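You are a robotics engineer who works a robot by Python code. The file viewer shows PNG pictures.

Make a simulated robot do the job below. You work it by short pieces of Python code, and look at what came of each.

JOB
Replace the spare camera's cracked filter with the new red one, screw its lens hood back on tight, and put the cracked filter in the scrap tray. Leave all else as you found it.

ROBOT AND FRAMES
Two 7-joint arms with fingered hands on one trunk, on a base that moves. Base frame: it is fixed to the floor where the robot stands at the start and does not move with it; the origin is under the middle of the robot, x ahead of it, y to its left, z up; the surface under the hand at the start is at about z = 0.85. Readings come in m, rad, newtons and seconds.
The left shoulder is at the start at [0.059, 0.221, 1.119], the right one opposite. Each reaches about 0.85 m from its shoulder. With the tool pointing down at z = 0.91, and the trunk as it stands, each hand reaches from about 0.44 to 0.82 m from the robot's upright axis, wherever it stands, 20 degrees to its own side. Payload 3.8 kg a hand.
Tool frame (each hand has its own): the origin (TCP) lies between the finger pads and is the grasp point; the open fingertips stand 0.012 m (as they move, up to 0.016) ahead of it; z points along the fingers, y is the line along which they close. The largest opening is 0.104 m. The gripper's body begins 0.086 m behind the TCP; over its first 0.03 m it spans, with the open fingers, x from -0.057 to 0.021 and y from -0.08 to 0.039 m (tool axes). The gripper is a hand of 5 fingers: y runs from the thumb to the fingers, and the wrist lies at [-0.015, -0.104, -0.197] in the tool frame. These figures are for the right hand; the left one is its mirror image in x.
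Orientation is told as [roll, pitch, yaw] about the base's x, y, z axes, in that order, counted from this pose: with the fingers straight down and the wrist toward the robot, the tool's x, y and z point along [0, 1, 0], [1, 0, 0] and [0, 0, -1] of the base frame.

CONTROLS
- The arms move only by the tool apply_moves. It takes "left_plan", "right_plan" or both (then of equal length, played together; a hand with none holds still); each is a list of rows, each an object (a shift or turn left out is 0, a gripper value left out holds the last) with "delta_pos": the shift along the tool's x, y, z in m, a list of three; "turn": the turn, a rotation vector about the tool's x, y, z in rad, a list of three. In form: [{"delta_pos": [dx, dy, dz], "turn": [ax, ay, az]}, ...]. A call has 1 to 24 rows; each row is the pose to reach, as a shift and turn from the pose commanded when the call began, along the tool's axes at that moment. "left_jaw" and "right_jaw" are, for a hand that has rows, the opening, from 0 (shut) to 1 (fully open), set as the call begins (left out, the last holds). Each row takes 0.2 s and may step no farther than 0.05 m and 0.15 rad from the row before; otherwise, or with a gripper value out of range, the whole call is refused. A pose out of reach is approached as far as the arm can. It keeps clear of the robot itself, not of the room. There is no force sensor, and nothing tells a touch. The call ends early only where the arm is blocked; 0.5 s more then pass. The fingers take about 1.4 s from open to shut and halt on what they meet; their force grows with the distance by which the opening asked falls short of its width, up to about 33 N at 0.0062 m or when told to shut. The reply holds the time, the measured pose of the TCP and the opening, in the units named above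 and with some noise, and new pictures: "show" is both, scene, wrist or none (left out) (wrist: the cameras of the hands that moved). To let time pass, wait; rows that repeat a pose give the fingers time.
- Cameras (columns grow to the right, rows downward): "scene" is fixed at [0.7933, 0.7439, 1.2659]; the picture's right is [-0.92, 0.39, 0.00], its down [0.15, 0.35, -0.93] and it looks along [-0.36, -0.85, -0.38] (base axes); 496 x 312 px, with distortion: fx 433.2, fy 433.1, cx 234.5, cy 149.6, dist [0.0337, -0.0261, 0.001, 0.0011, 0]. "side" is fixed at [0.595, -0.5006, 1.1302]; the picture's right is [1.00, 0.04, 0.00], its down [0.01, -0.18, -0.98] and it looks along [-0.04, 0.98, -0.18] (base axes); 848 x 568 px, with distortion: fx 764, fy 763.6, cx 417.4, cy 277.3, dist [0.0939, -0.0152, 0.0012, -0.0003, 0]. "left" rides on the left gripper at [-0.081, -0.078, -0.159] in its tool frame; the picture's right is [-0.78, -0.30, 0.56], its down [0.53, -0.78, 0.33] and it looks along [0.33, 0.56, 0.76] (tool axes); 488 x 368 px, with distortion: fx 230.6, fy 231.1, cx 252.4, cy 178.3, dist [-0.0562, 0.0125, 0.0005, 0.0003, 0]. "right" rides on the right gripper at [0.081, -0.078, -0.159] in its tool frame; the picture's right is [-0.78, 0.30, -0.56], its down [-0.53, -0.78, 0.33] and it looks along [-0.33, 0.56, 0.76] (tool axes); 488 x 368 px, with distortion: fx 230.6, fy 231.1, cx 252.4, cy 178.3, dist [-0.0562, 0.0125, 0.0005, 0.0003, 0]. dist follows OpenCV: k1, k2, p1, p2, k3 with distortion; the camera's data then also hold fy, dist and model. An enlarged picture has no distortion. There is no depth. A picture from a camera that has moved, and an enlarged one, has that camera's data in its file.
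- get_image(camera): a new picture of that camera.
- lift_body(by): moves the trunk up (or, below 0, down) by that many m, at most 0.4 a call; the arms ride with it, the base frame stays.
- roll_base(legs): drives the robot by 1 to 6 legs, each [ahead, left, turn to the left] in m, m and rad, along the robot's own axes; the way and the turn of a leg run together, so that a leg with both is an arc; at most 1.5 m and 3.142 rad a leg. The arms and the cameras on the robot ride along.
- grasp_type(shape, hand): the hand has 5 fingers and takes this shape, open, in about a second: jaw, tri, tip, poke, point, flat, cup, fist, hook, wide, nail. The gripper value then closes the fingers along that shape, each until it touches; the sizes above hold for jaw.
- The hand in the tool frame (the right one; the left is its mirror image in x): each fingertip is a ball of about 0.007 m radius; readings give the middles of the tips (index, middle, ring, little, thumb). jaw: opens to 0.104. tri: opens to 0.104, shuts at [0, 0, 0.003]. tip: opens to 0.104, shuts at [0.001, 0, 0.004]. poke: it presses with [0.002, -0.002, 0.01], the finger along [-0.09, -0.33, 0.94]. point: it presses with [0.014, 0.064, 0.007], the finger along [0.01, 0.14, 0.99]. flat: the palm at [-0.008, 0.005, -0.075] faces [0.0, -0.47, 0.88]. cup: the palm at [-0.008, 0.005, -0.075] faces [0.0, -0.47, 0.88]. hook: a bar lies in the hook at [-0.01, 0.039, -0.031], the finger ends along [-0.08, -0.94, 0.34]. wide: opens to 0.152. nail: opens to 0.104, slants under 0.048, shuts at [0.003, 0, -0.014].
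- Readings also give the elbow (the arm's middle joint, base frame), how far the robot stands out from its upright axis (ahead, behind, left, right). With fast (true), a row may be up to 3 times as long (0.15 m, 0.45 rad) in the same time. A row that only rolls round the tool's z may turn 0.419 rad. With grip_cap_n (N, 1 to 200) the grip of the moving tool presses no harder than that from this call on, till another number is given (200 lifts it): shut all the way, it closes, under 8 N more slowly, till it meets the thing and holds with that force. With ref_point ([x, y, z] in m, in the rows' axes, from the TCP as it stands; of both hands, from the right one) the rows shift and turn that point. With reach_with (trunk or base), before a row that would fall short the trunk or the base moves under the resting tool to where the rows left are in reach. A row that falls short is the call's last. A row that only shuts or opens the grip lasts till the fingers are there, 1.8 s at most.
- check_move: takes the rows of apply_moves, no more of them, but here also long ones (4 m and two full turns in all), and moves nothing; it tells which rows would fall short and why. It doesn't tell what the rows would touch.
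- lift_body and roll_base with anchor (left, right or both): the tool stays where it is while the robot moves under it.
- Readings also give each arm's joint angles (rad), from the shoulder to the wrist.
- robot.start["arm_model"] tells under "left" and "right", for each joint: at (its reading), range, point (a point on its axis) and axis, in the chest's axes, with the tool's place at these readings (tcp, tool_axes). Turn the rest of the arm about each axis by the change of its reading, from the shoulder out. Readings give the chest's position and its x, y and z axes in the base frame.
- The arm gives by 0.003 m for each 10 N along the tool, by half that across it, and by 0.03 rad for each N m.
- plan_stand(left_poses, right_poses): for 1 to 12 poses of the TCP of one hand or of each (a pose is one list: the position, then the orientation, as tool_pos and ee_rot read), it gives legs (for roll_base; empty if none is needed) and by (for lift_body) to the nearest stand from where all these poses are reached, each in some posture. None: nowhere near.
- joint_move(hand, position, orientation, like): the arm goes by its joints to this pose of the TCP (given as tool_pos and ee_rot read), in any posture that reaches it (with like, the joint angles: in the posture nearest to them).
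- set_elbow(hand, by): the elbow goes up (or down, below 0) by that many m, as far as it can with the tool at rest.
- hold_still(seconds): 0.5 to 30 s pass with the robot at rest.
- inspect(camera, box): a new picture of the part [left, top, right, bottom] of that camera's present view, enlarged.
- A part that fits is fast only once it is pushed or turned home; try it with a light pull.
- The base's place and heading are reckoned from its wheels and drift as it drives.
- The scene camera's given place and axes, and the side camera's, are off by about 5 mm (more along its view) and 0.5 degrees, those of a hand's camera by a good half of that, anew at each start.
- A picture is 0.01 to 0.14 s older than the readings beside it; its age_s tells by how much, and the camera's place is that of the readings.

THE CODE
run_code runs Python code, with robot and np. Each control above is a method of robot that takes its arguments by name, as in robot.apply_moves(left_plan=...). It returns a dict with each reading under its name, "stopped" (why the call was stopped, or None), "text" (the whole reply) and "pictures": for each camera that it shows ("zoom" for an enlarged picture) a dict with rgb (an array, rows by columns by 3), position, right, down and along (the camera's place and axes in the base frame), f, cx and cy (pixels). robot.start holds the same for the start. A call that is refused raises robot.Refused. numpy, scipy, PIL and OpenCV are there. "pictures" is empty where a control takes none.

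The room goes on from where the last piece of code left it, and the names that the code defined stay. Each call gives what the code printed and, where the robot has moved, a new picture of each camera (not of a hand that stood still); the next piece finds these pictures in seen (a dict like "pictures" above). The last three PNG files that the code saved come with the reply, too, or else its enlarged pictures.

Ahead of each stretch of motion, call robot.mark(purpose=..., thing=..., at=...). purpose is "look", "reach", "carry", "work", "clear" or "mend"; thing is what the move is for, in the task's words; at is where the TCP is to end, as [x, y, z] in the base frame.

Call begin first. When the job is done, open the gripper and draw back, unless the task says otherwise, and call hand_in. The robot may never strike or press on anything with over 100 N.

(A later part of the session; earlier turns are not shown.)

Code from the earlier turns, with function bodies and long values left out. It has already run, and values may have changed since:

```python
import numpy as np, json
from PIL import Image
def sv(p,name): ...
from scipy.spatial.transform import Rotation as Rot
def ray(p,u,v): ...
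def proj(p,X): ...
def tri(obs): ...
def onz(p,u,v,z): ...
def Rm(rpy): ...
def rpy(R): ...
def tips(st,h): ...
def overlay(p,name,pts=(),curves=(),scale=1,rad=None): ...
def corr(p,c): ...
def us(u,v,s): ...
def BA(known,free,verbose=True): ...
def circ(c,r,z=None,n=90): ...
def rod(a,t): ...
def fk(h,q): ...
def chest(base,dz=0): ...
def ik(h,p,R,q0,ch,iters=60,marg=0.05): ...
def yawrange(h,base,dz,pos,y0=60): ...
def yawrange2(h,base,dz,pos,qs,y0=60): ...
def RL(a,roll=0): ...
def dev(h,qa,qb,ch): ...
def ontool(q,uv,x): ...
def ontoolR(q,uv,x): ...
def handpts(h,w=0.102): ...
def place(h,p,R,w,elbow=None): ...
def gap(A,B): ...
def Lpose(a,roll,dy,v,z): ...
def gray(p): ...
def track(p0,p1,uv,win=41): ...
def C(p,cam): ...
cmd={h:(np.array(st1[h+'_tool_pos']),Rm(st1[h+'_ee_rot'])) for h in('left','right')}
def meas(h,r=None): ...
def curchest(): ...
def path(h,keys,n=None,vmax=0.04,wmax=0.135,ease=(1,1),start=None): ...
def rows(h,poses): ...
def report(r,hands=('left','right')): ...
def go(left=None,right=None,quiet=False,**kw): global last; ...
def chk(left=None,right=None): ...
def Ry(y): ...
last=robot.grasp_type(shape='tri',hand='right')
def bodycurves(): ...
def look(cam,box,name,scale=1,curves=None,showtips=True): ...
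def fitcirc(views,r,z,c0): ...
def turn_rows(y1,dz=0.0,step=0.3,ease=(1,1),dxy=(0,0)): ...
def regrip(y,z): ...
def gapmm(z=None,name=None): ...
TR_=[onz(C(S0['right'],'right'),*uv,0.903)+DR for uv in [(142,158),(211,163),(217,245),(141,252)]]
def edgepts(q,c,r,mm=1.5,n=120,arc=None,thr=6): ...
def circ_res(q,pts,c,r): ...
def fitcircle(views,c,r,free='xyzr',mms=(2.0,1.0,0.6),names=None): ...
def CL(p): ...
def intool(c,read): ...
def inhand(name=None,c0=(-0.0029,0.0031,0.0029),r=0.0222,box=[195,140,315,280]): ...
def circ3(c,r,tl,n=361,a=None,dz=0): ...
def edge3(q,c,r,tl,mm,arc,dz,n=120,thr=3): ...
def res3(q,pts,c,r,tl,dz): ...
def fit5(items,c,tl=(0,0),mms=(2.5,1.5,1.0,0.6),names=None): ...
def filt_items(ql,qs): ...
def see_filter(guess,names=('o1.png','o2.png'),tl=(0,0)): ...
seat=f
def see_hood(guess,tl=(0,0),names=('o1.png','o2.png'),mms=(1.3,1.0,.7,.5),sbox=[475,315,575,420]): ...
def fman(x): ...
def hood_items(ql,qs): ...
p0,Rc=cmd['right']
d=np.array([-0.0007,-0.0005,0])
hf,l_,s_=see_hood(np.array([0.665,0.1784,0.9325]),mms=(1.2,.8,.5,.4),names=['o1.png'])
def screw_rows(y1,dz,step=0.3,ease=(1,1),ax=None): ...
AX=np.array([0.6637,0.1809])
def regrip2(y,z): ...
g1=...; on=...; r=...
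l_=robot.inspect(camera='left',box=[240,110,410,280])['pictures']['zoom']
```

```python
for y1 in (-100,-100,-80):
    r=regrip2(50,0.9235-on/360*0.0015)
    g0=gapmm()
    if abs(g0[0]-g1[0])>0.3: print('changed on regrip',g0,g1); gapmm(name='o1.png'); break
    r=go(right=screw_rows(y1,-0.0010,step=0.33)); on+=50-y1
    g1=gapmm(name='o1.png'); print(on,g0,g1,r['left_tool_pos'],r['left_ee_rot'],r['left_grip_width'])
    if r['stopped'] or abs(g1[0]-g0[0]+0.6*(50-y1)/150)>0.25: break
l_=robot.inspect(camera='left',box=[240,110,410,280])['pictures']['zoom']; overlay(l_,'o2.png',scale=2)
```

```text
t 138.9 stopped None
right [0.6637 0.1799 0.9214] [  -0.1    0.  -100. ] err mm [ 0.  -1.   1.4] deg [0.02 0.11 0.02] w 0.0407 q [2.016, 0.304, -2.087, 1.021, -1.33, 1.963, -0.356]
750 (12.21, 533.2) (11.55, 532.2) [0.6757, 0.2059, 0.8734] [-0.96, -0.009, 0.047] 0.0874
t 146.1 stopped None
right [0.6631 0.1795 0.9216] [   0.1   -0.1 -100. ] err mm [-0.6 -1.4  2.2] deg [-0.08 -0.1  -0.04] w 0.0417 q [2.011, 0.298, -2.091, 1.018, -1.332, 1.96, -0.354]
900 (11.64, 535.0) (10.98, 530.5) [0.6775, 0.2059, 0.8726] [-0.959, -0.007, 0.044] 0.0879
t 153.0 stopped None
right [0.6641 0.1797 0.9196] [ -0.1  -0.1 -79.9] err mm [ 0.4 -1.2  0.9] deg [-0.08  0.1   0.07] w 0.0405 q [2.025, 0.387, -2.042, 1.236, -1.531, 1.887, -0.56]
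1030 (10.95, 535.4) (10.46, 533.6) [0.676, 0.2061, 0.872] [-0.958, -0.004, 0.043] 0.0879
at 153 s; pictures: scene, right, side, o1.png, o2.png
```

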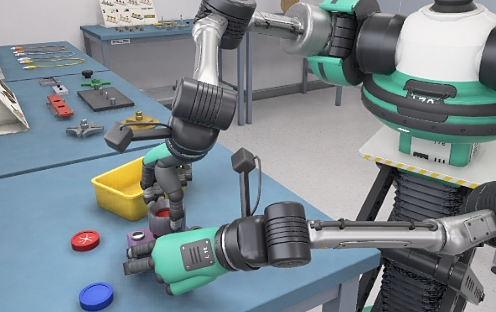

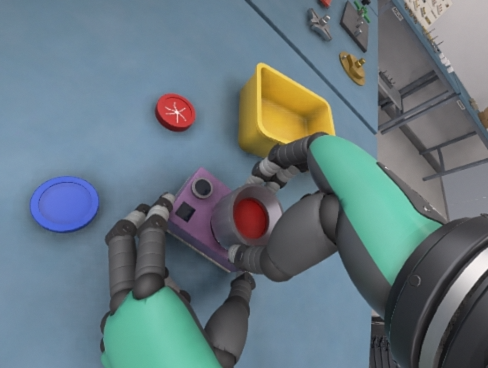

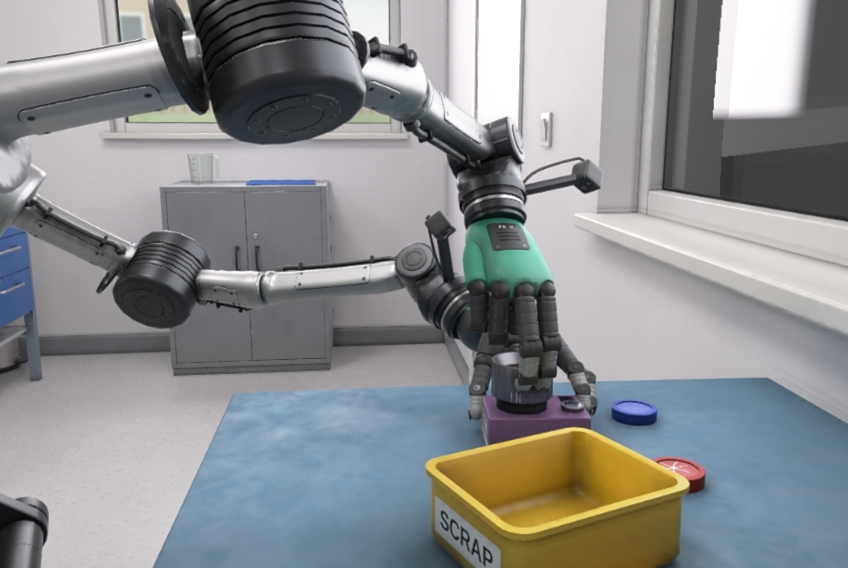

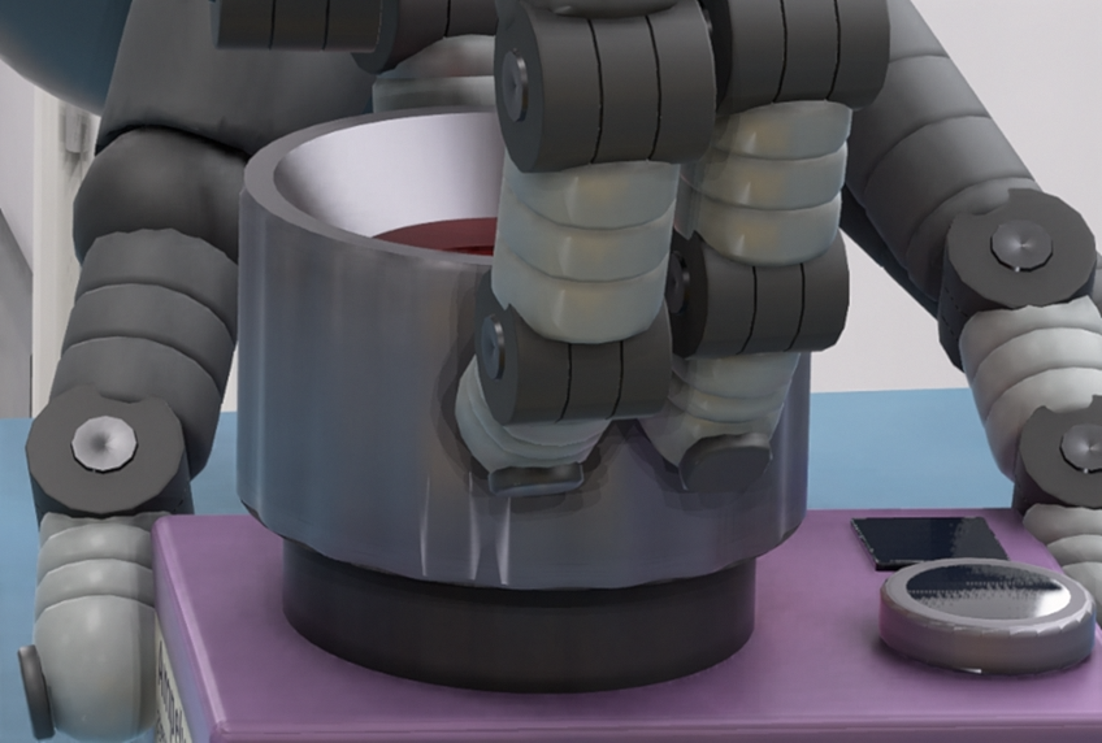

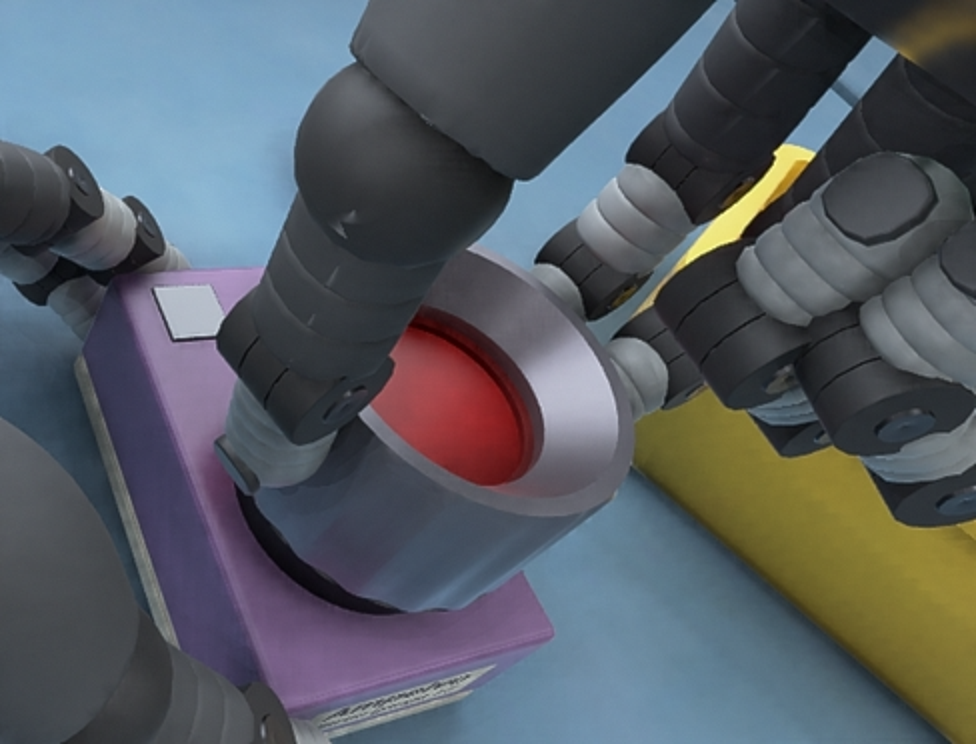

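```python
r=regrip2(40,0.9192)
hist=[]
def snap(tag):
    s_=robot.inspect(camera='side',box=[485,340,565,420])['pictures']['zoom']
    l_=robot.inspect(camera='left',box=[215,150,375,300])['pictures']['zoom']
    r_=robot.inspect(camera='right',box=[200,165,290,275])['pictures']['zoom']
    hist.append((tag,s_,l_,r_,last))
    pr,Rr=meas('right'); pl,Rl=meas('left')
    print(tag,'gap',gapmm(s_),'right yaw err',np.degrees(Rot.from_matrix(Rr@cmd['right'][1].T).as_rotvec()).round(2),'left',pl,np.degrees(Rot.from_matrix(Rl@cmd['left'][1].T).as_rotvec()).round(2),last['left_grip_width'],last['right_grip_width'],last['right_fingertips'][0],last['right_fingertips'][1],last['right_fingertips'][4])
def pair(i,name,sc=1.2,k=2):
    ims=[Image.fromarray(np.asarray(h[i]['rgb']).astype(np.uint8)) for h in hist[-k:]]
    w,h=ims[0].size; o=Image.new('RGB',(w*len(ims),h))
    for j,im in enumerate(ims): o.paste(im,(w*j,0))
    o.resize((int(o.width*sc),int(o.height*sc)),Image.BICUBIC).save(name)
snap(on)
r=go(right=screw_rows(-5,-0.0003,step=0.16),quiet=True); on+=45
snap(on)
pair(1,'o1.png',0.9);pair(2,'o2.png',1.5);pair(3,'o3.png',1.5)
```

```text
1030 gap (10.46, 535.0) right yaw err [ 0.    0.   -0.06] left [0.6751 0.2043 0.872 ] [ 0.07 -0.4   0.05] 0.0877 0.0428 [0.0093, 0.0298, 0.0049] [-0.0099, 0.0302, 0.0043] [0.0, -0.0338, 0.0028]
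1075 gap (10.33, 537.5) right yaw err [ 0.17 -0.01  0.47] left [0.6751 0.2045 0.8718] [ 0.13 -0.4  -0.01] 0.0878 0.0412 [0.0096, 0.0296, 0.0036] [-0.0093, 0.0315, 0.0041] [-0.0017, -0.0338, 0.0031]
at 159 s; pictures: scene, right, side, o1.png, o2.png, o3.png
```

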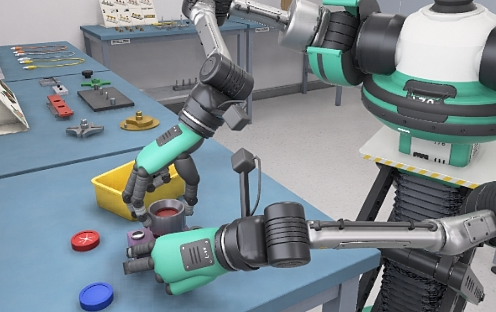

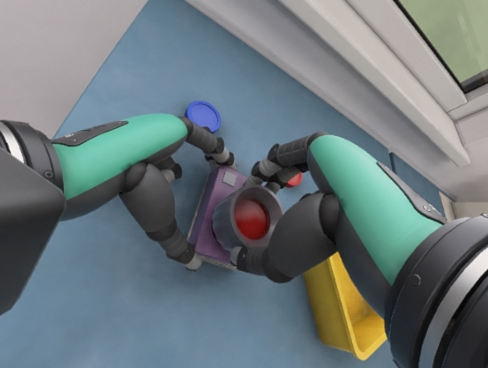

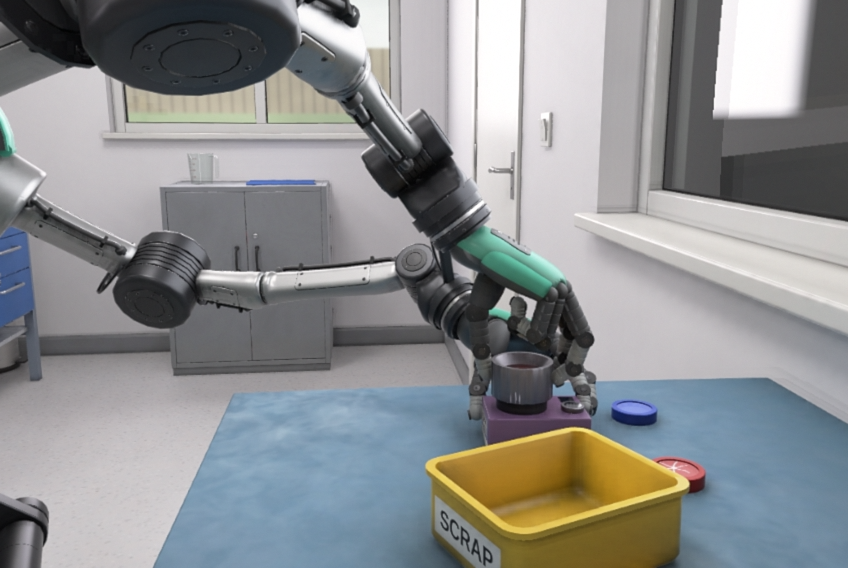

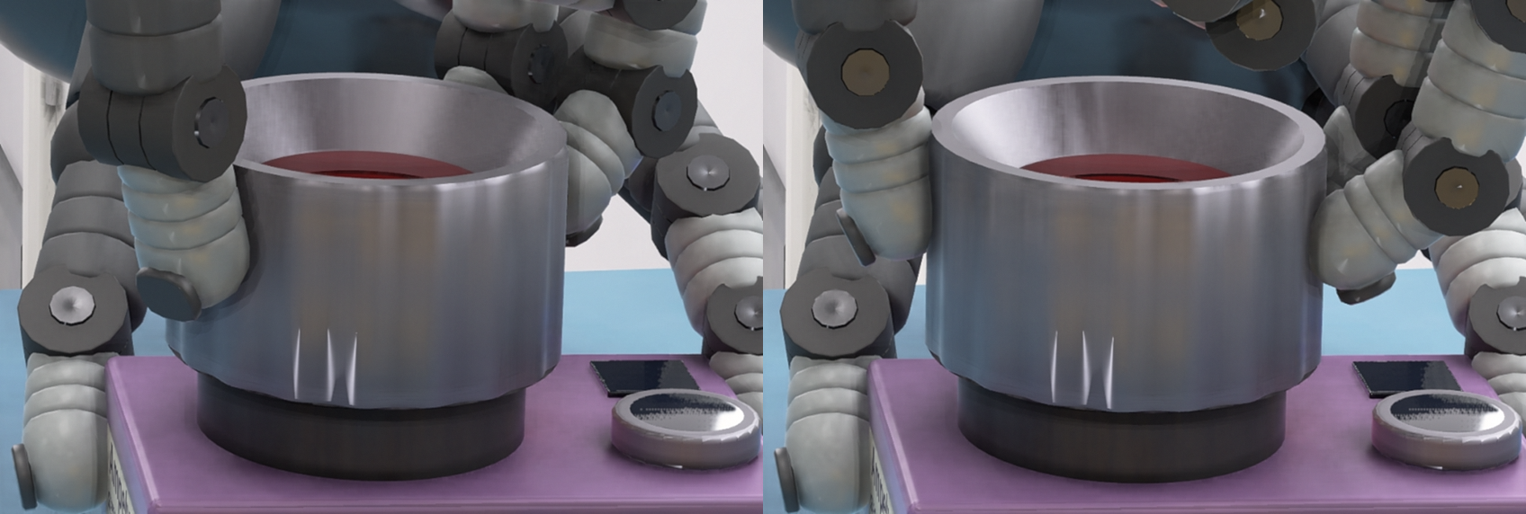

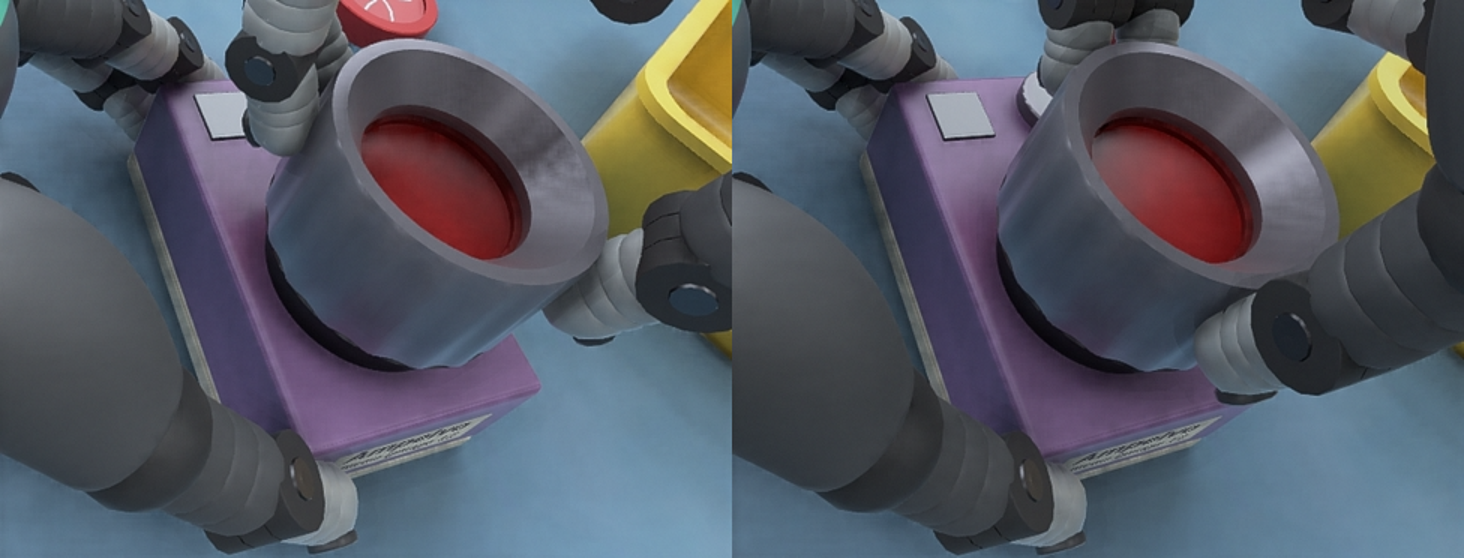

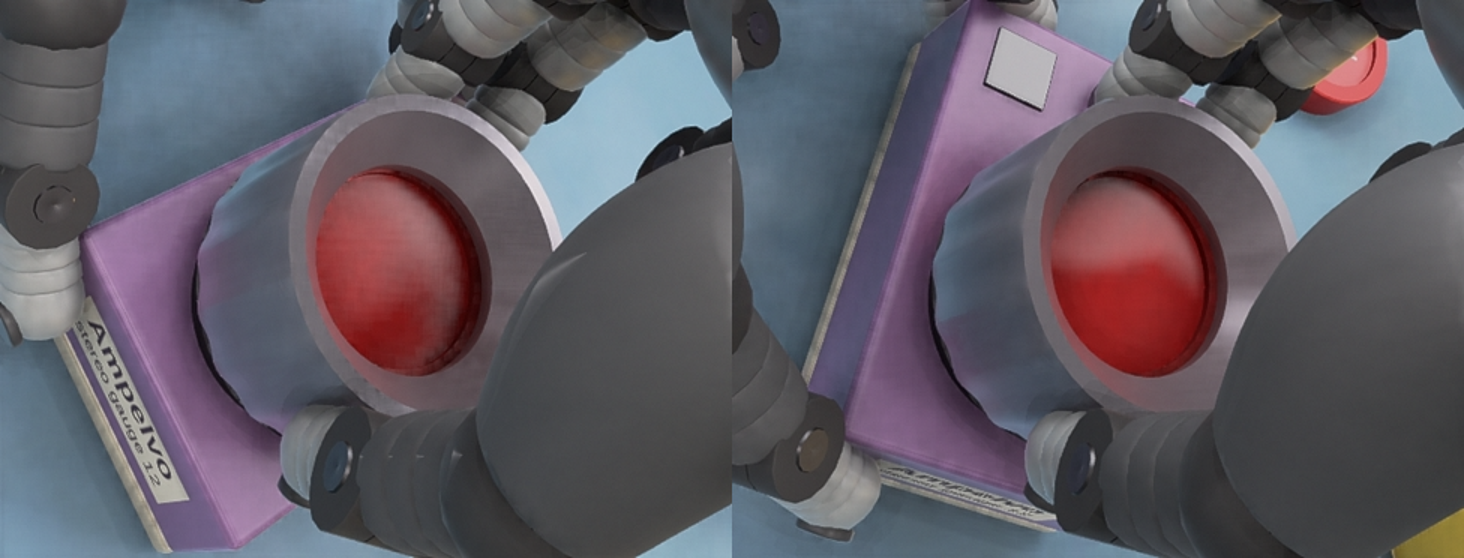

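```python
p0,Rc=cmd['right']
r=go(right=[(p0,Ry(-9)),(p0,Ry(-13))],quiet=True); on+=8
snap(on)
pair(1,'o1.png',0.9);pair(2,'o2.png',1.5);pair(3,'o3.png',1.5)
```

```text
1083 gap (10.21, 536.7) right yaw err [ 0.21 -0.11  0.45] left [0.6748 0.2045 0.8719] [ 0.01 -0.4  -0.29] 0.0877 0.0409 [0.0096, 0.0296, 0.0036] [-0.0093, 0.0315, 0.0041] [-0.0017, -0.0338, 0.0031]
at 160 s; pictures: scene, right, side, o1.png, o2.png, o3.png
```

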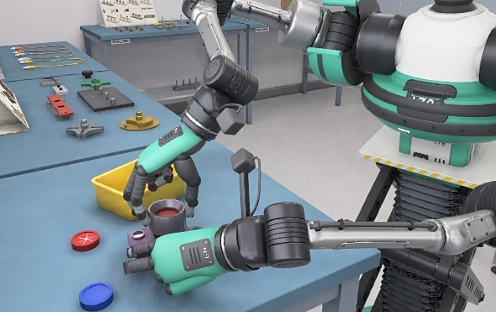

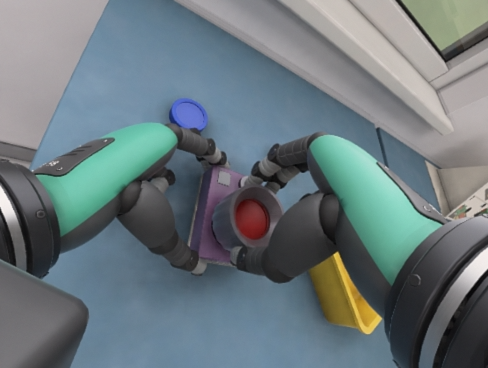

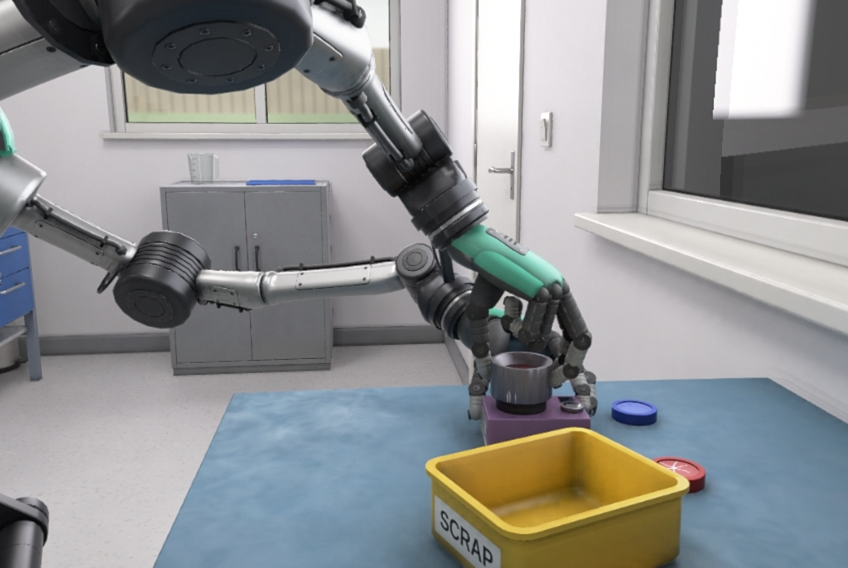

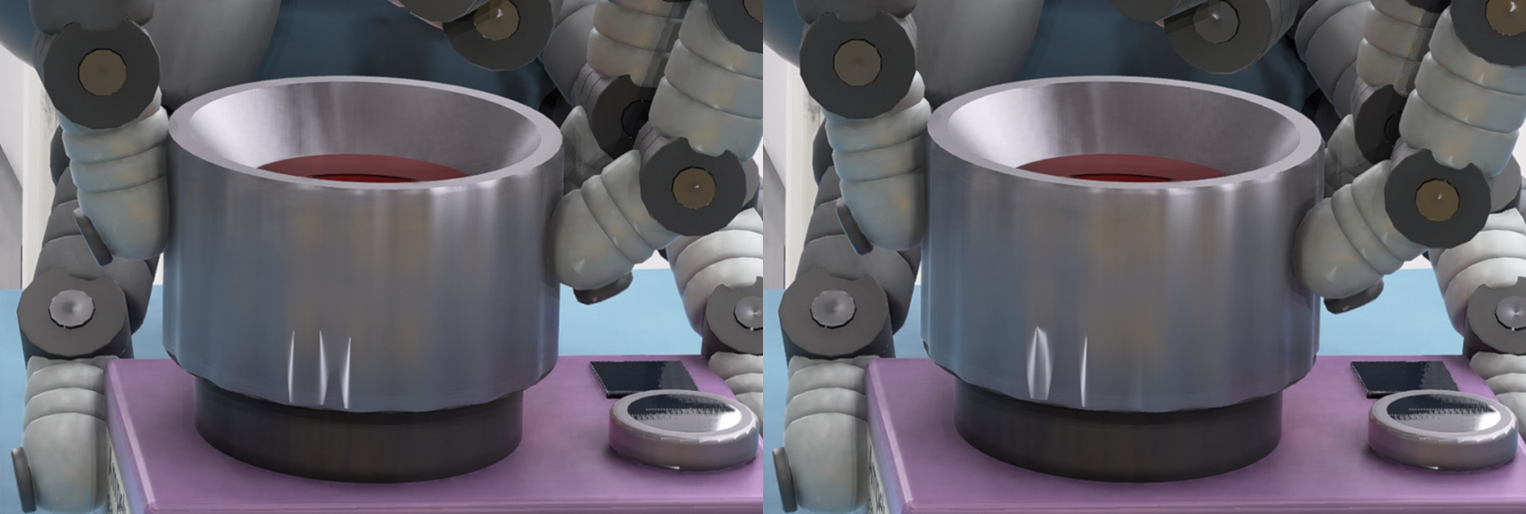

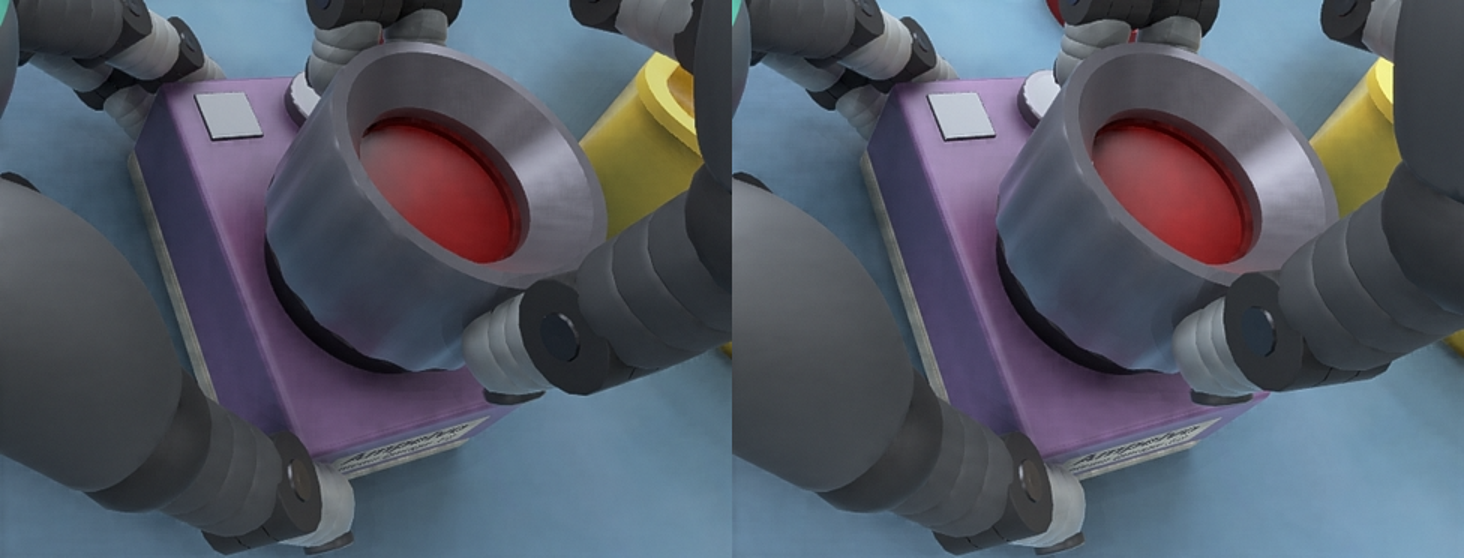

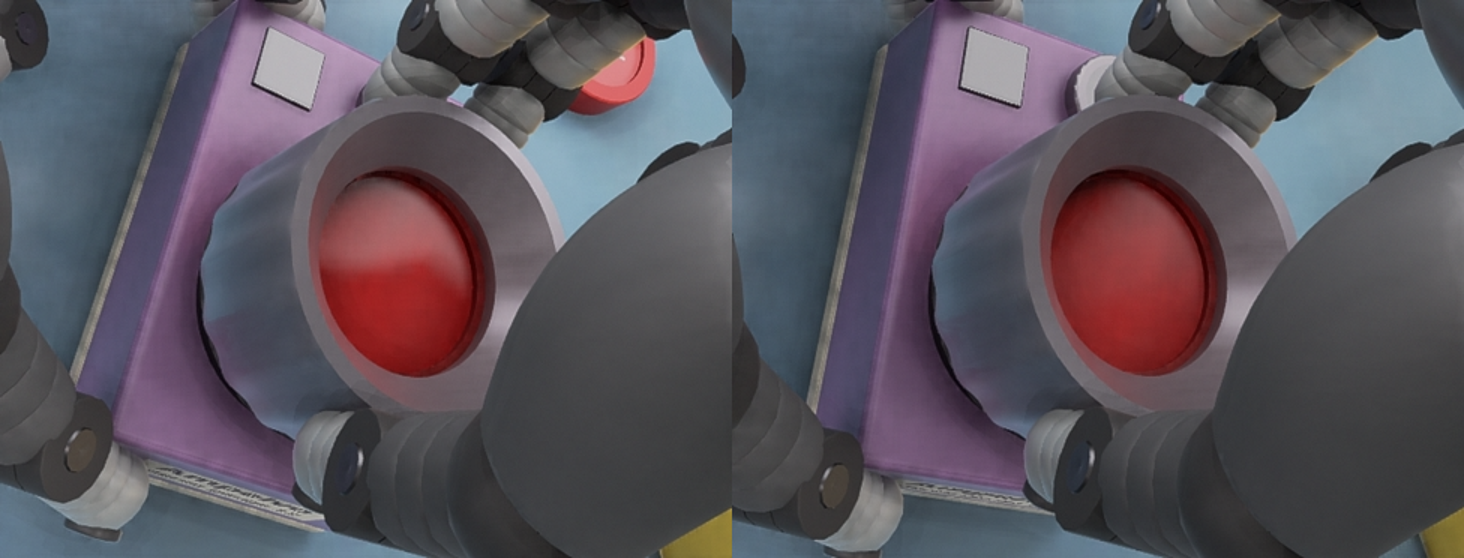

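```python
r=go(right=[(p0,Ry(-17)),(p0,Ry(-21))],quiet=True); on+=8
snap(on)
pair(1,'o1.png',0.9);pair(2,'o2.png',1.5);pair(3,'o3.png',1.5)
```

```text
1091 gap (10.19, 536.2) right yaw err [ 0.14 -0.11  0.83] left [0.6748 0.2044 0.8719] [ 0.01 -0.29 -0.18] 0.0878 0.0408 [0.0096, 0.0296, 0.0036] [-0.0087, 0.0299, 0.0045] [-0.0017, -0.0338, 0.0031]
at 161 s; pictures: scene, right, side, o1.png, o2.png, o3.png
```

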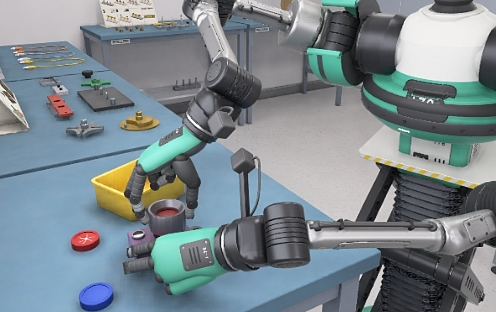

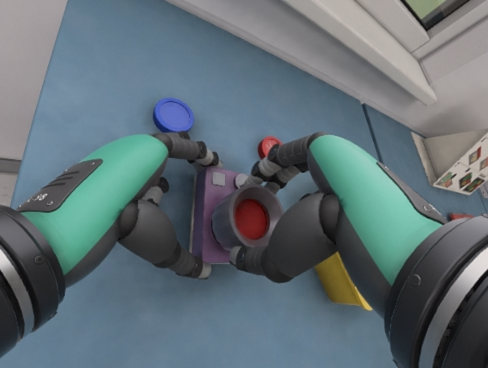

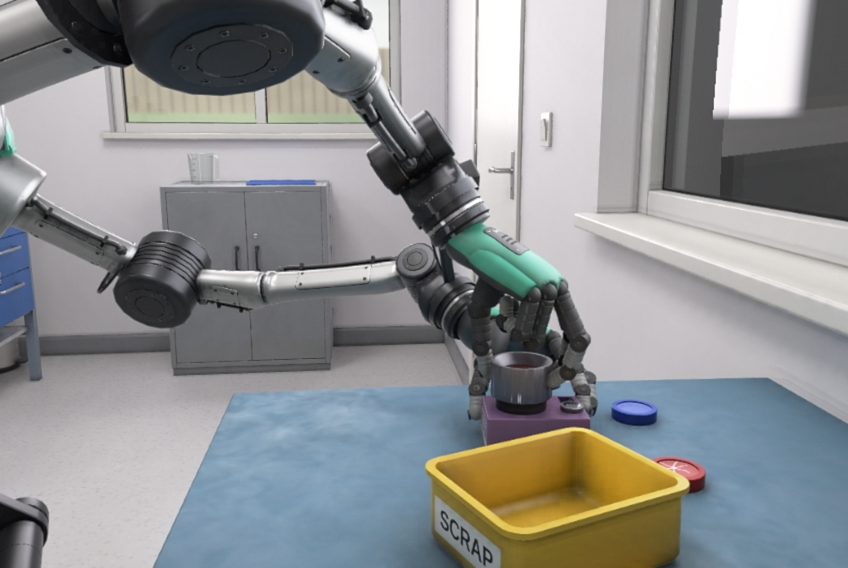

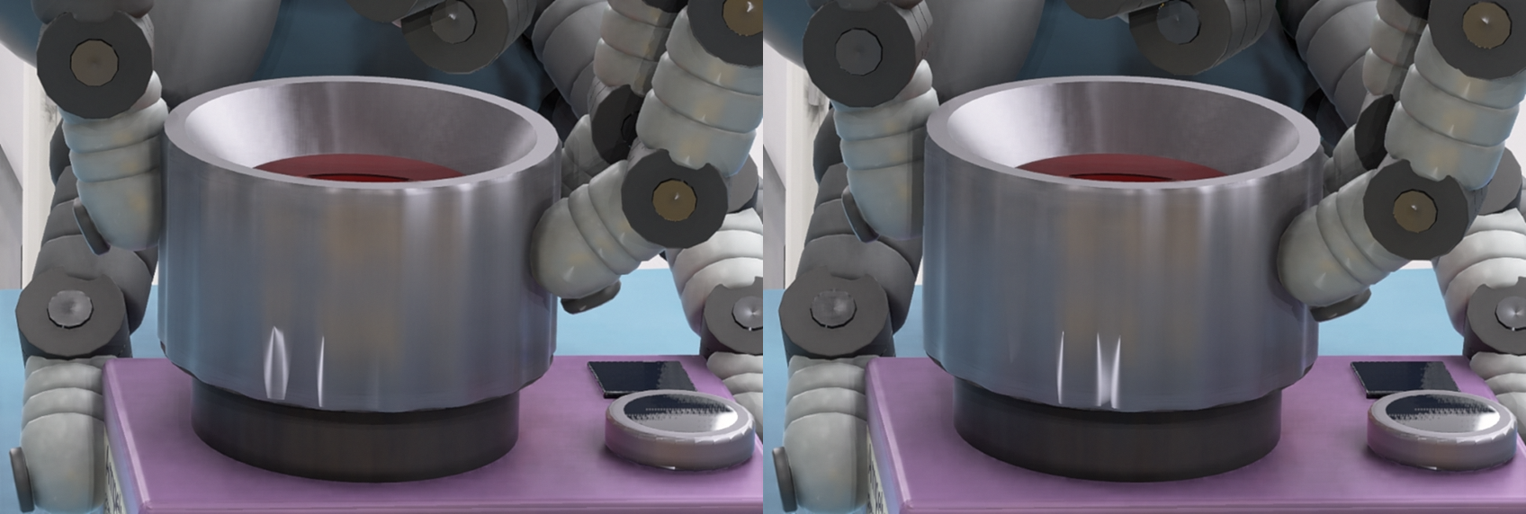

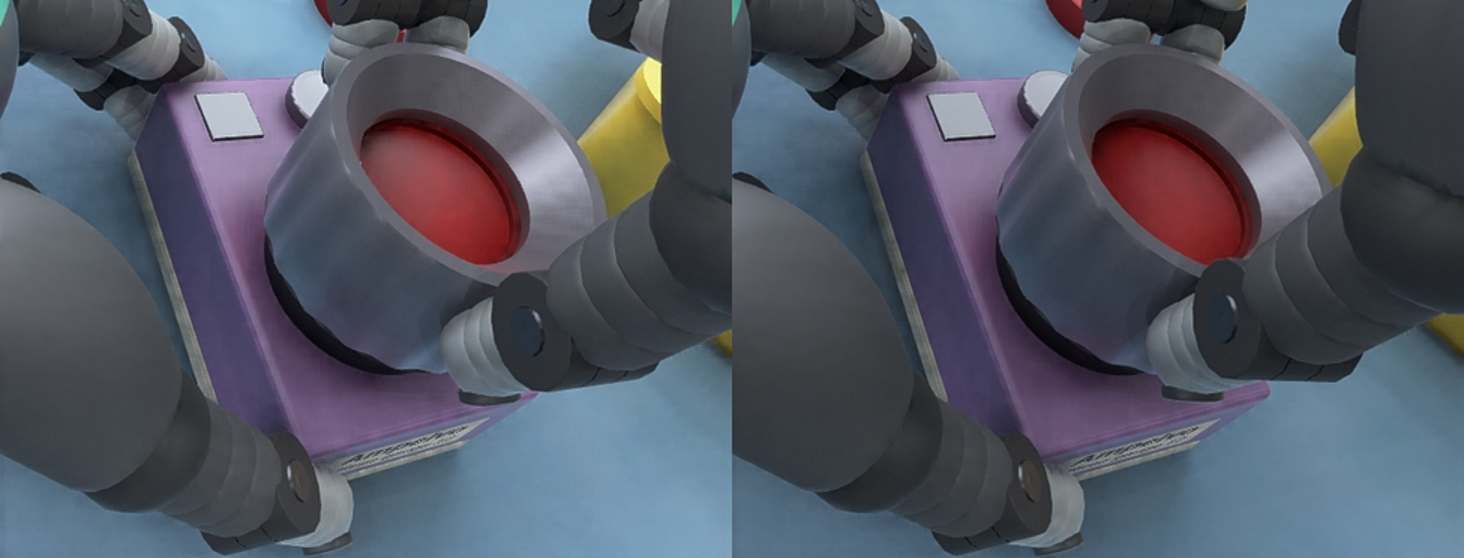

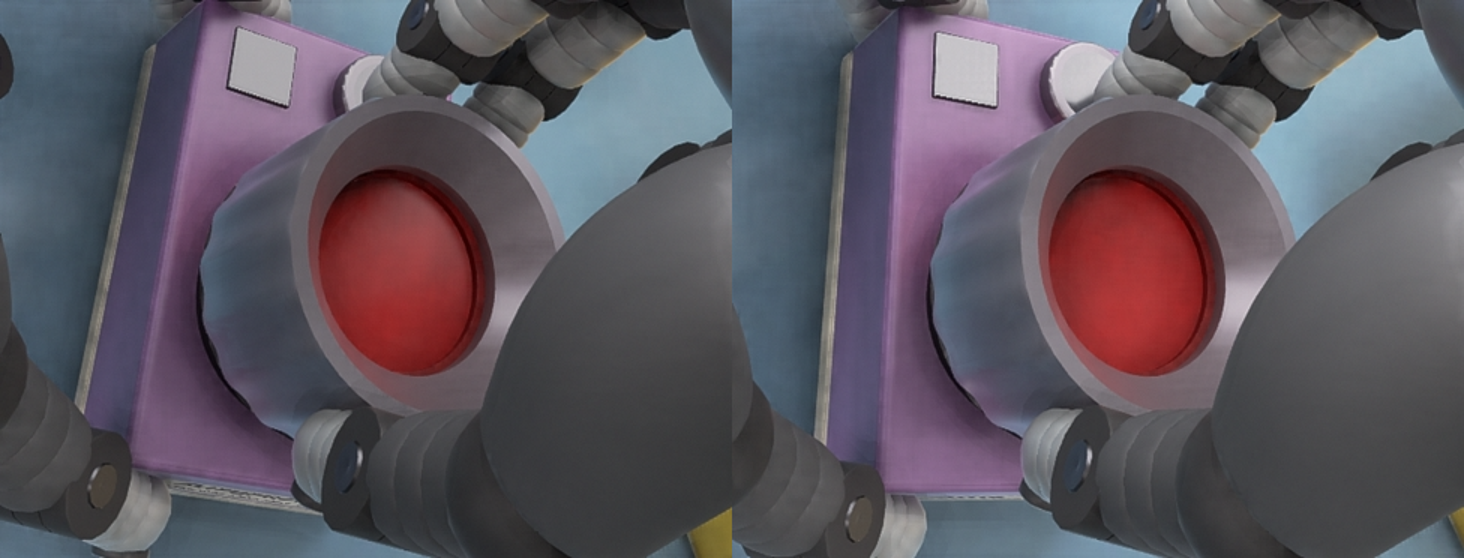

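```python
r=go(right=[(p0,Ry(-25)),(p0,Ry(-29))],quiet=True); on+=8
snap(on)
pair(1,'o1.png',0.9);pair(2,'o2.png',1.5);pair(3,'o3.png',1.5)
```

```text
1099 gap (10.24, 537.2) right yaw err [ 0.28 -0.21  1.38] left [0.677  0.2036 0.8724] [ 0.06 -0.06 -0.64] 0.0872 0.039 [0.0096, 0.0296, 0.0036] [-0.0072, 0.0306, 0.0043] [-0.0043, -0.0336, 0.0031]
at 161 s; pictures: scene, right, side, o1.png, o2.png, o3.png
```

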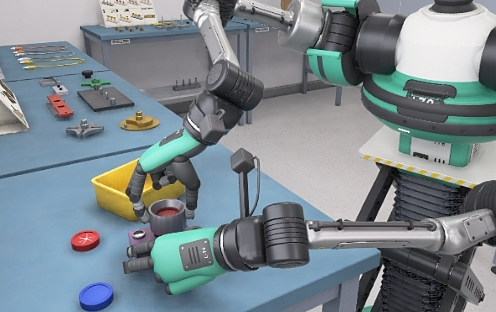

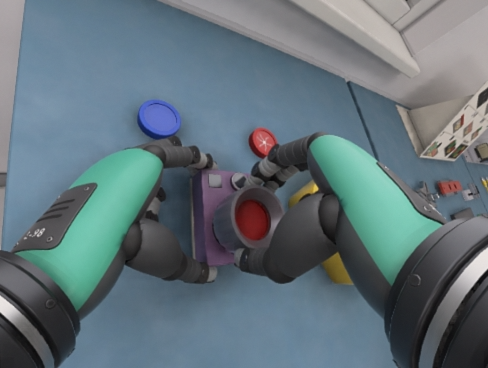

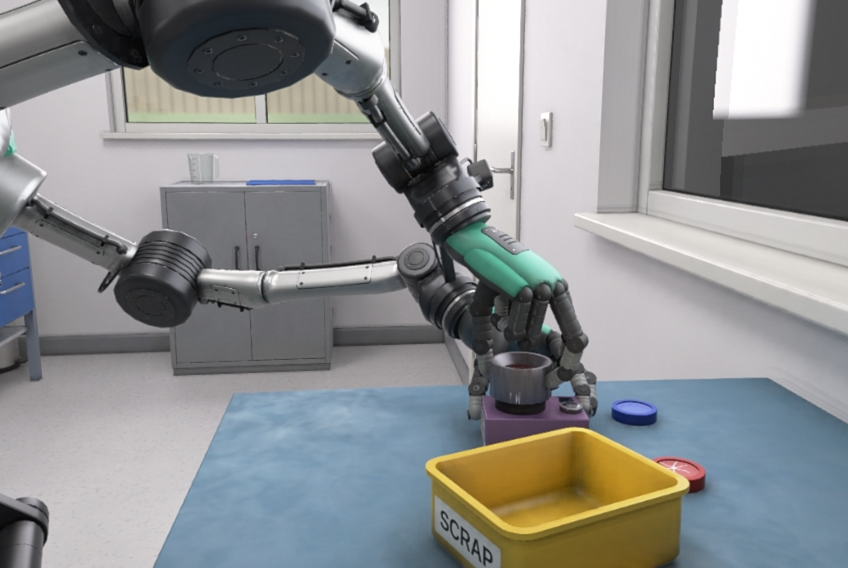

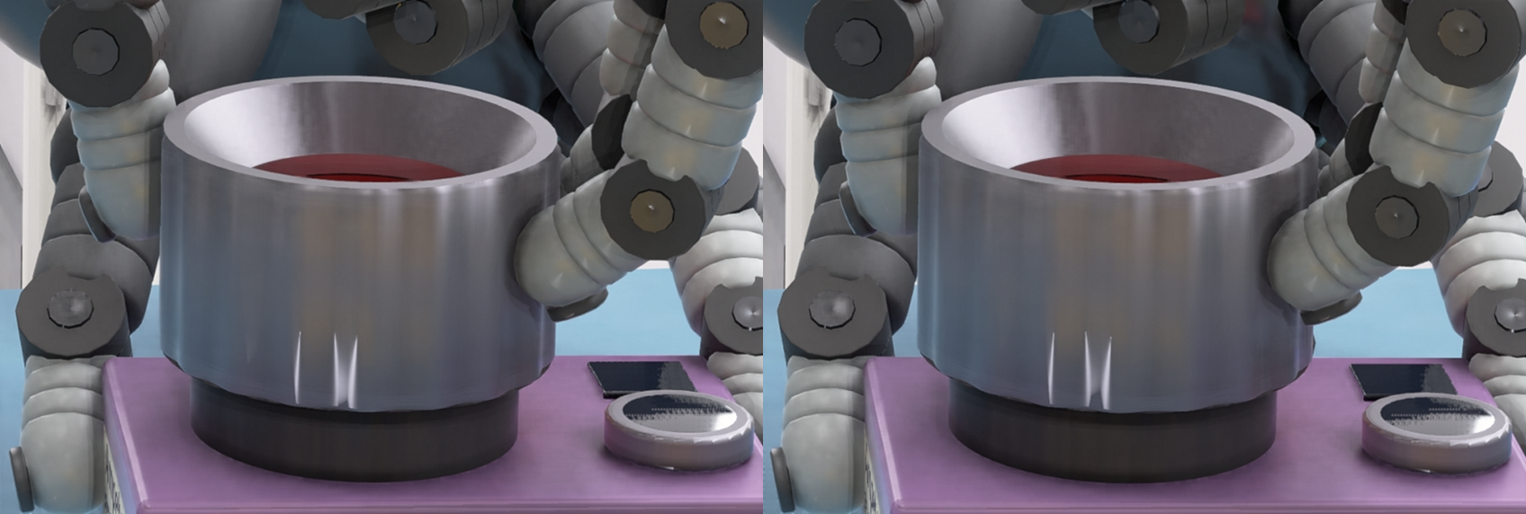

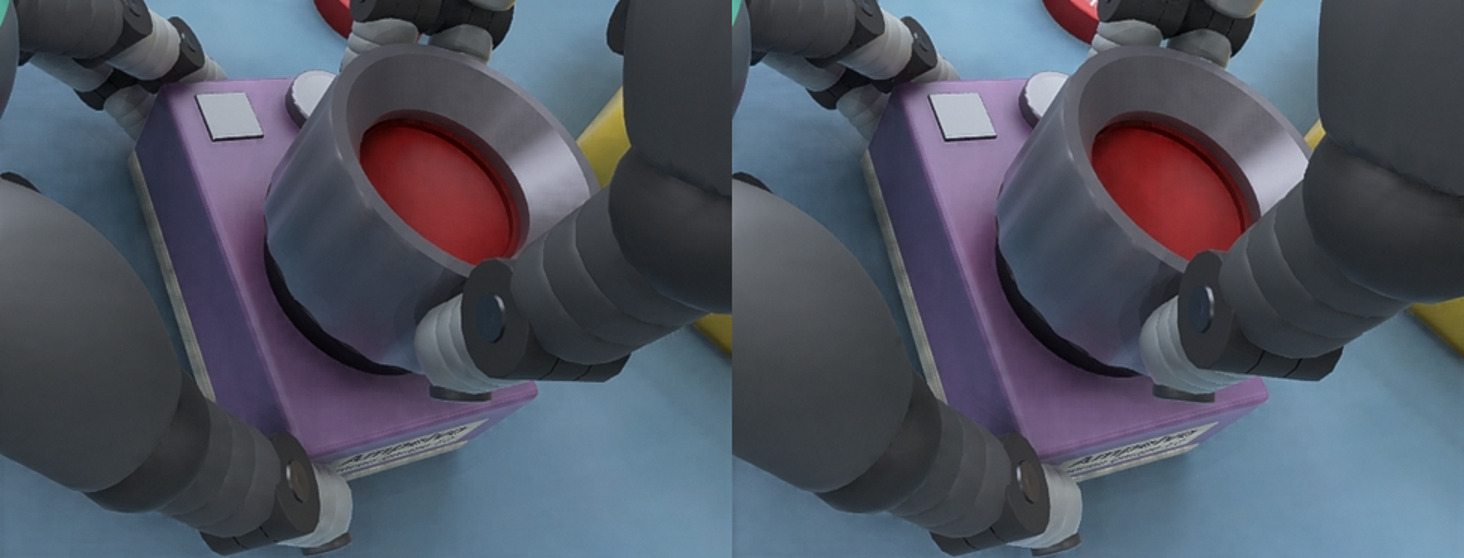

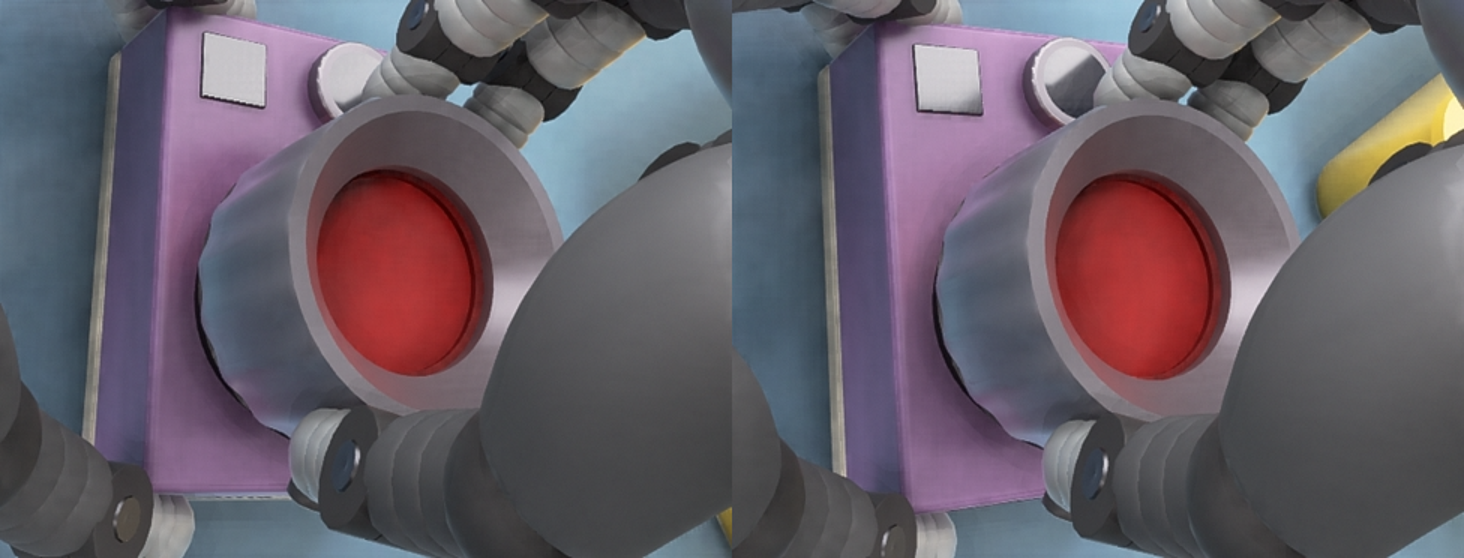

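```python
csc=C(robot.inspect(camera='scene',box=[56,218,116,264])['pictures']['zoom'],'scene')
csd=C(robot.inspect(camera='side',box=[640,440,730,510])['pictures']['zoom'],'side')
cp=fitcircle([(csc,None),(csd,(-60,140))],[0.780,0.101,0.860],0.0222,free='xyz',mms=(2,1.2,.8,.5),names=['o1.png','o2.png']); print(cp)
tq=C(robot.inspect(camera='side',box=[410,410,710,568])['pictures']['zoom'],'side')
tc=np.mean(TR_,0); ta=np.radians(30.5); tu=np.array([np.cos(ta),np.sin(ta),0]); tv=np.array([-np.sin(ta),np.cos(ta),0])
def rect(L,W,z): return np.array([[*(tc+a*L/2*tu+b*W/2*tv)[:2],z] for a,b in((1,1),(1,-1),(-1,-1),(-1,1),(1,1))])
overlay(tq,'o3.png',curves=[rect(0.150,0.120,0.902),rect(0.136,0.106,0.902)],scale=1.4)
```

```text
(array([0.7821, 0.1025, 0.8594]), 0.0222, 0.155, [30, 63])
at 161 s; pictures: o1.png, o2.png, o3.png
```

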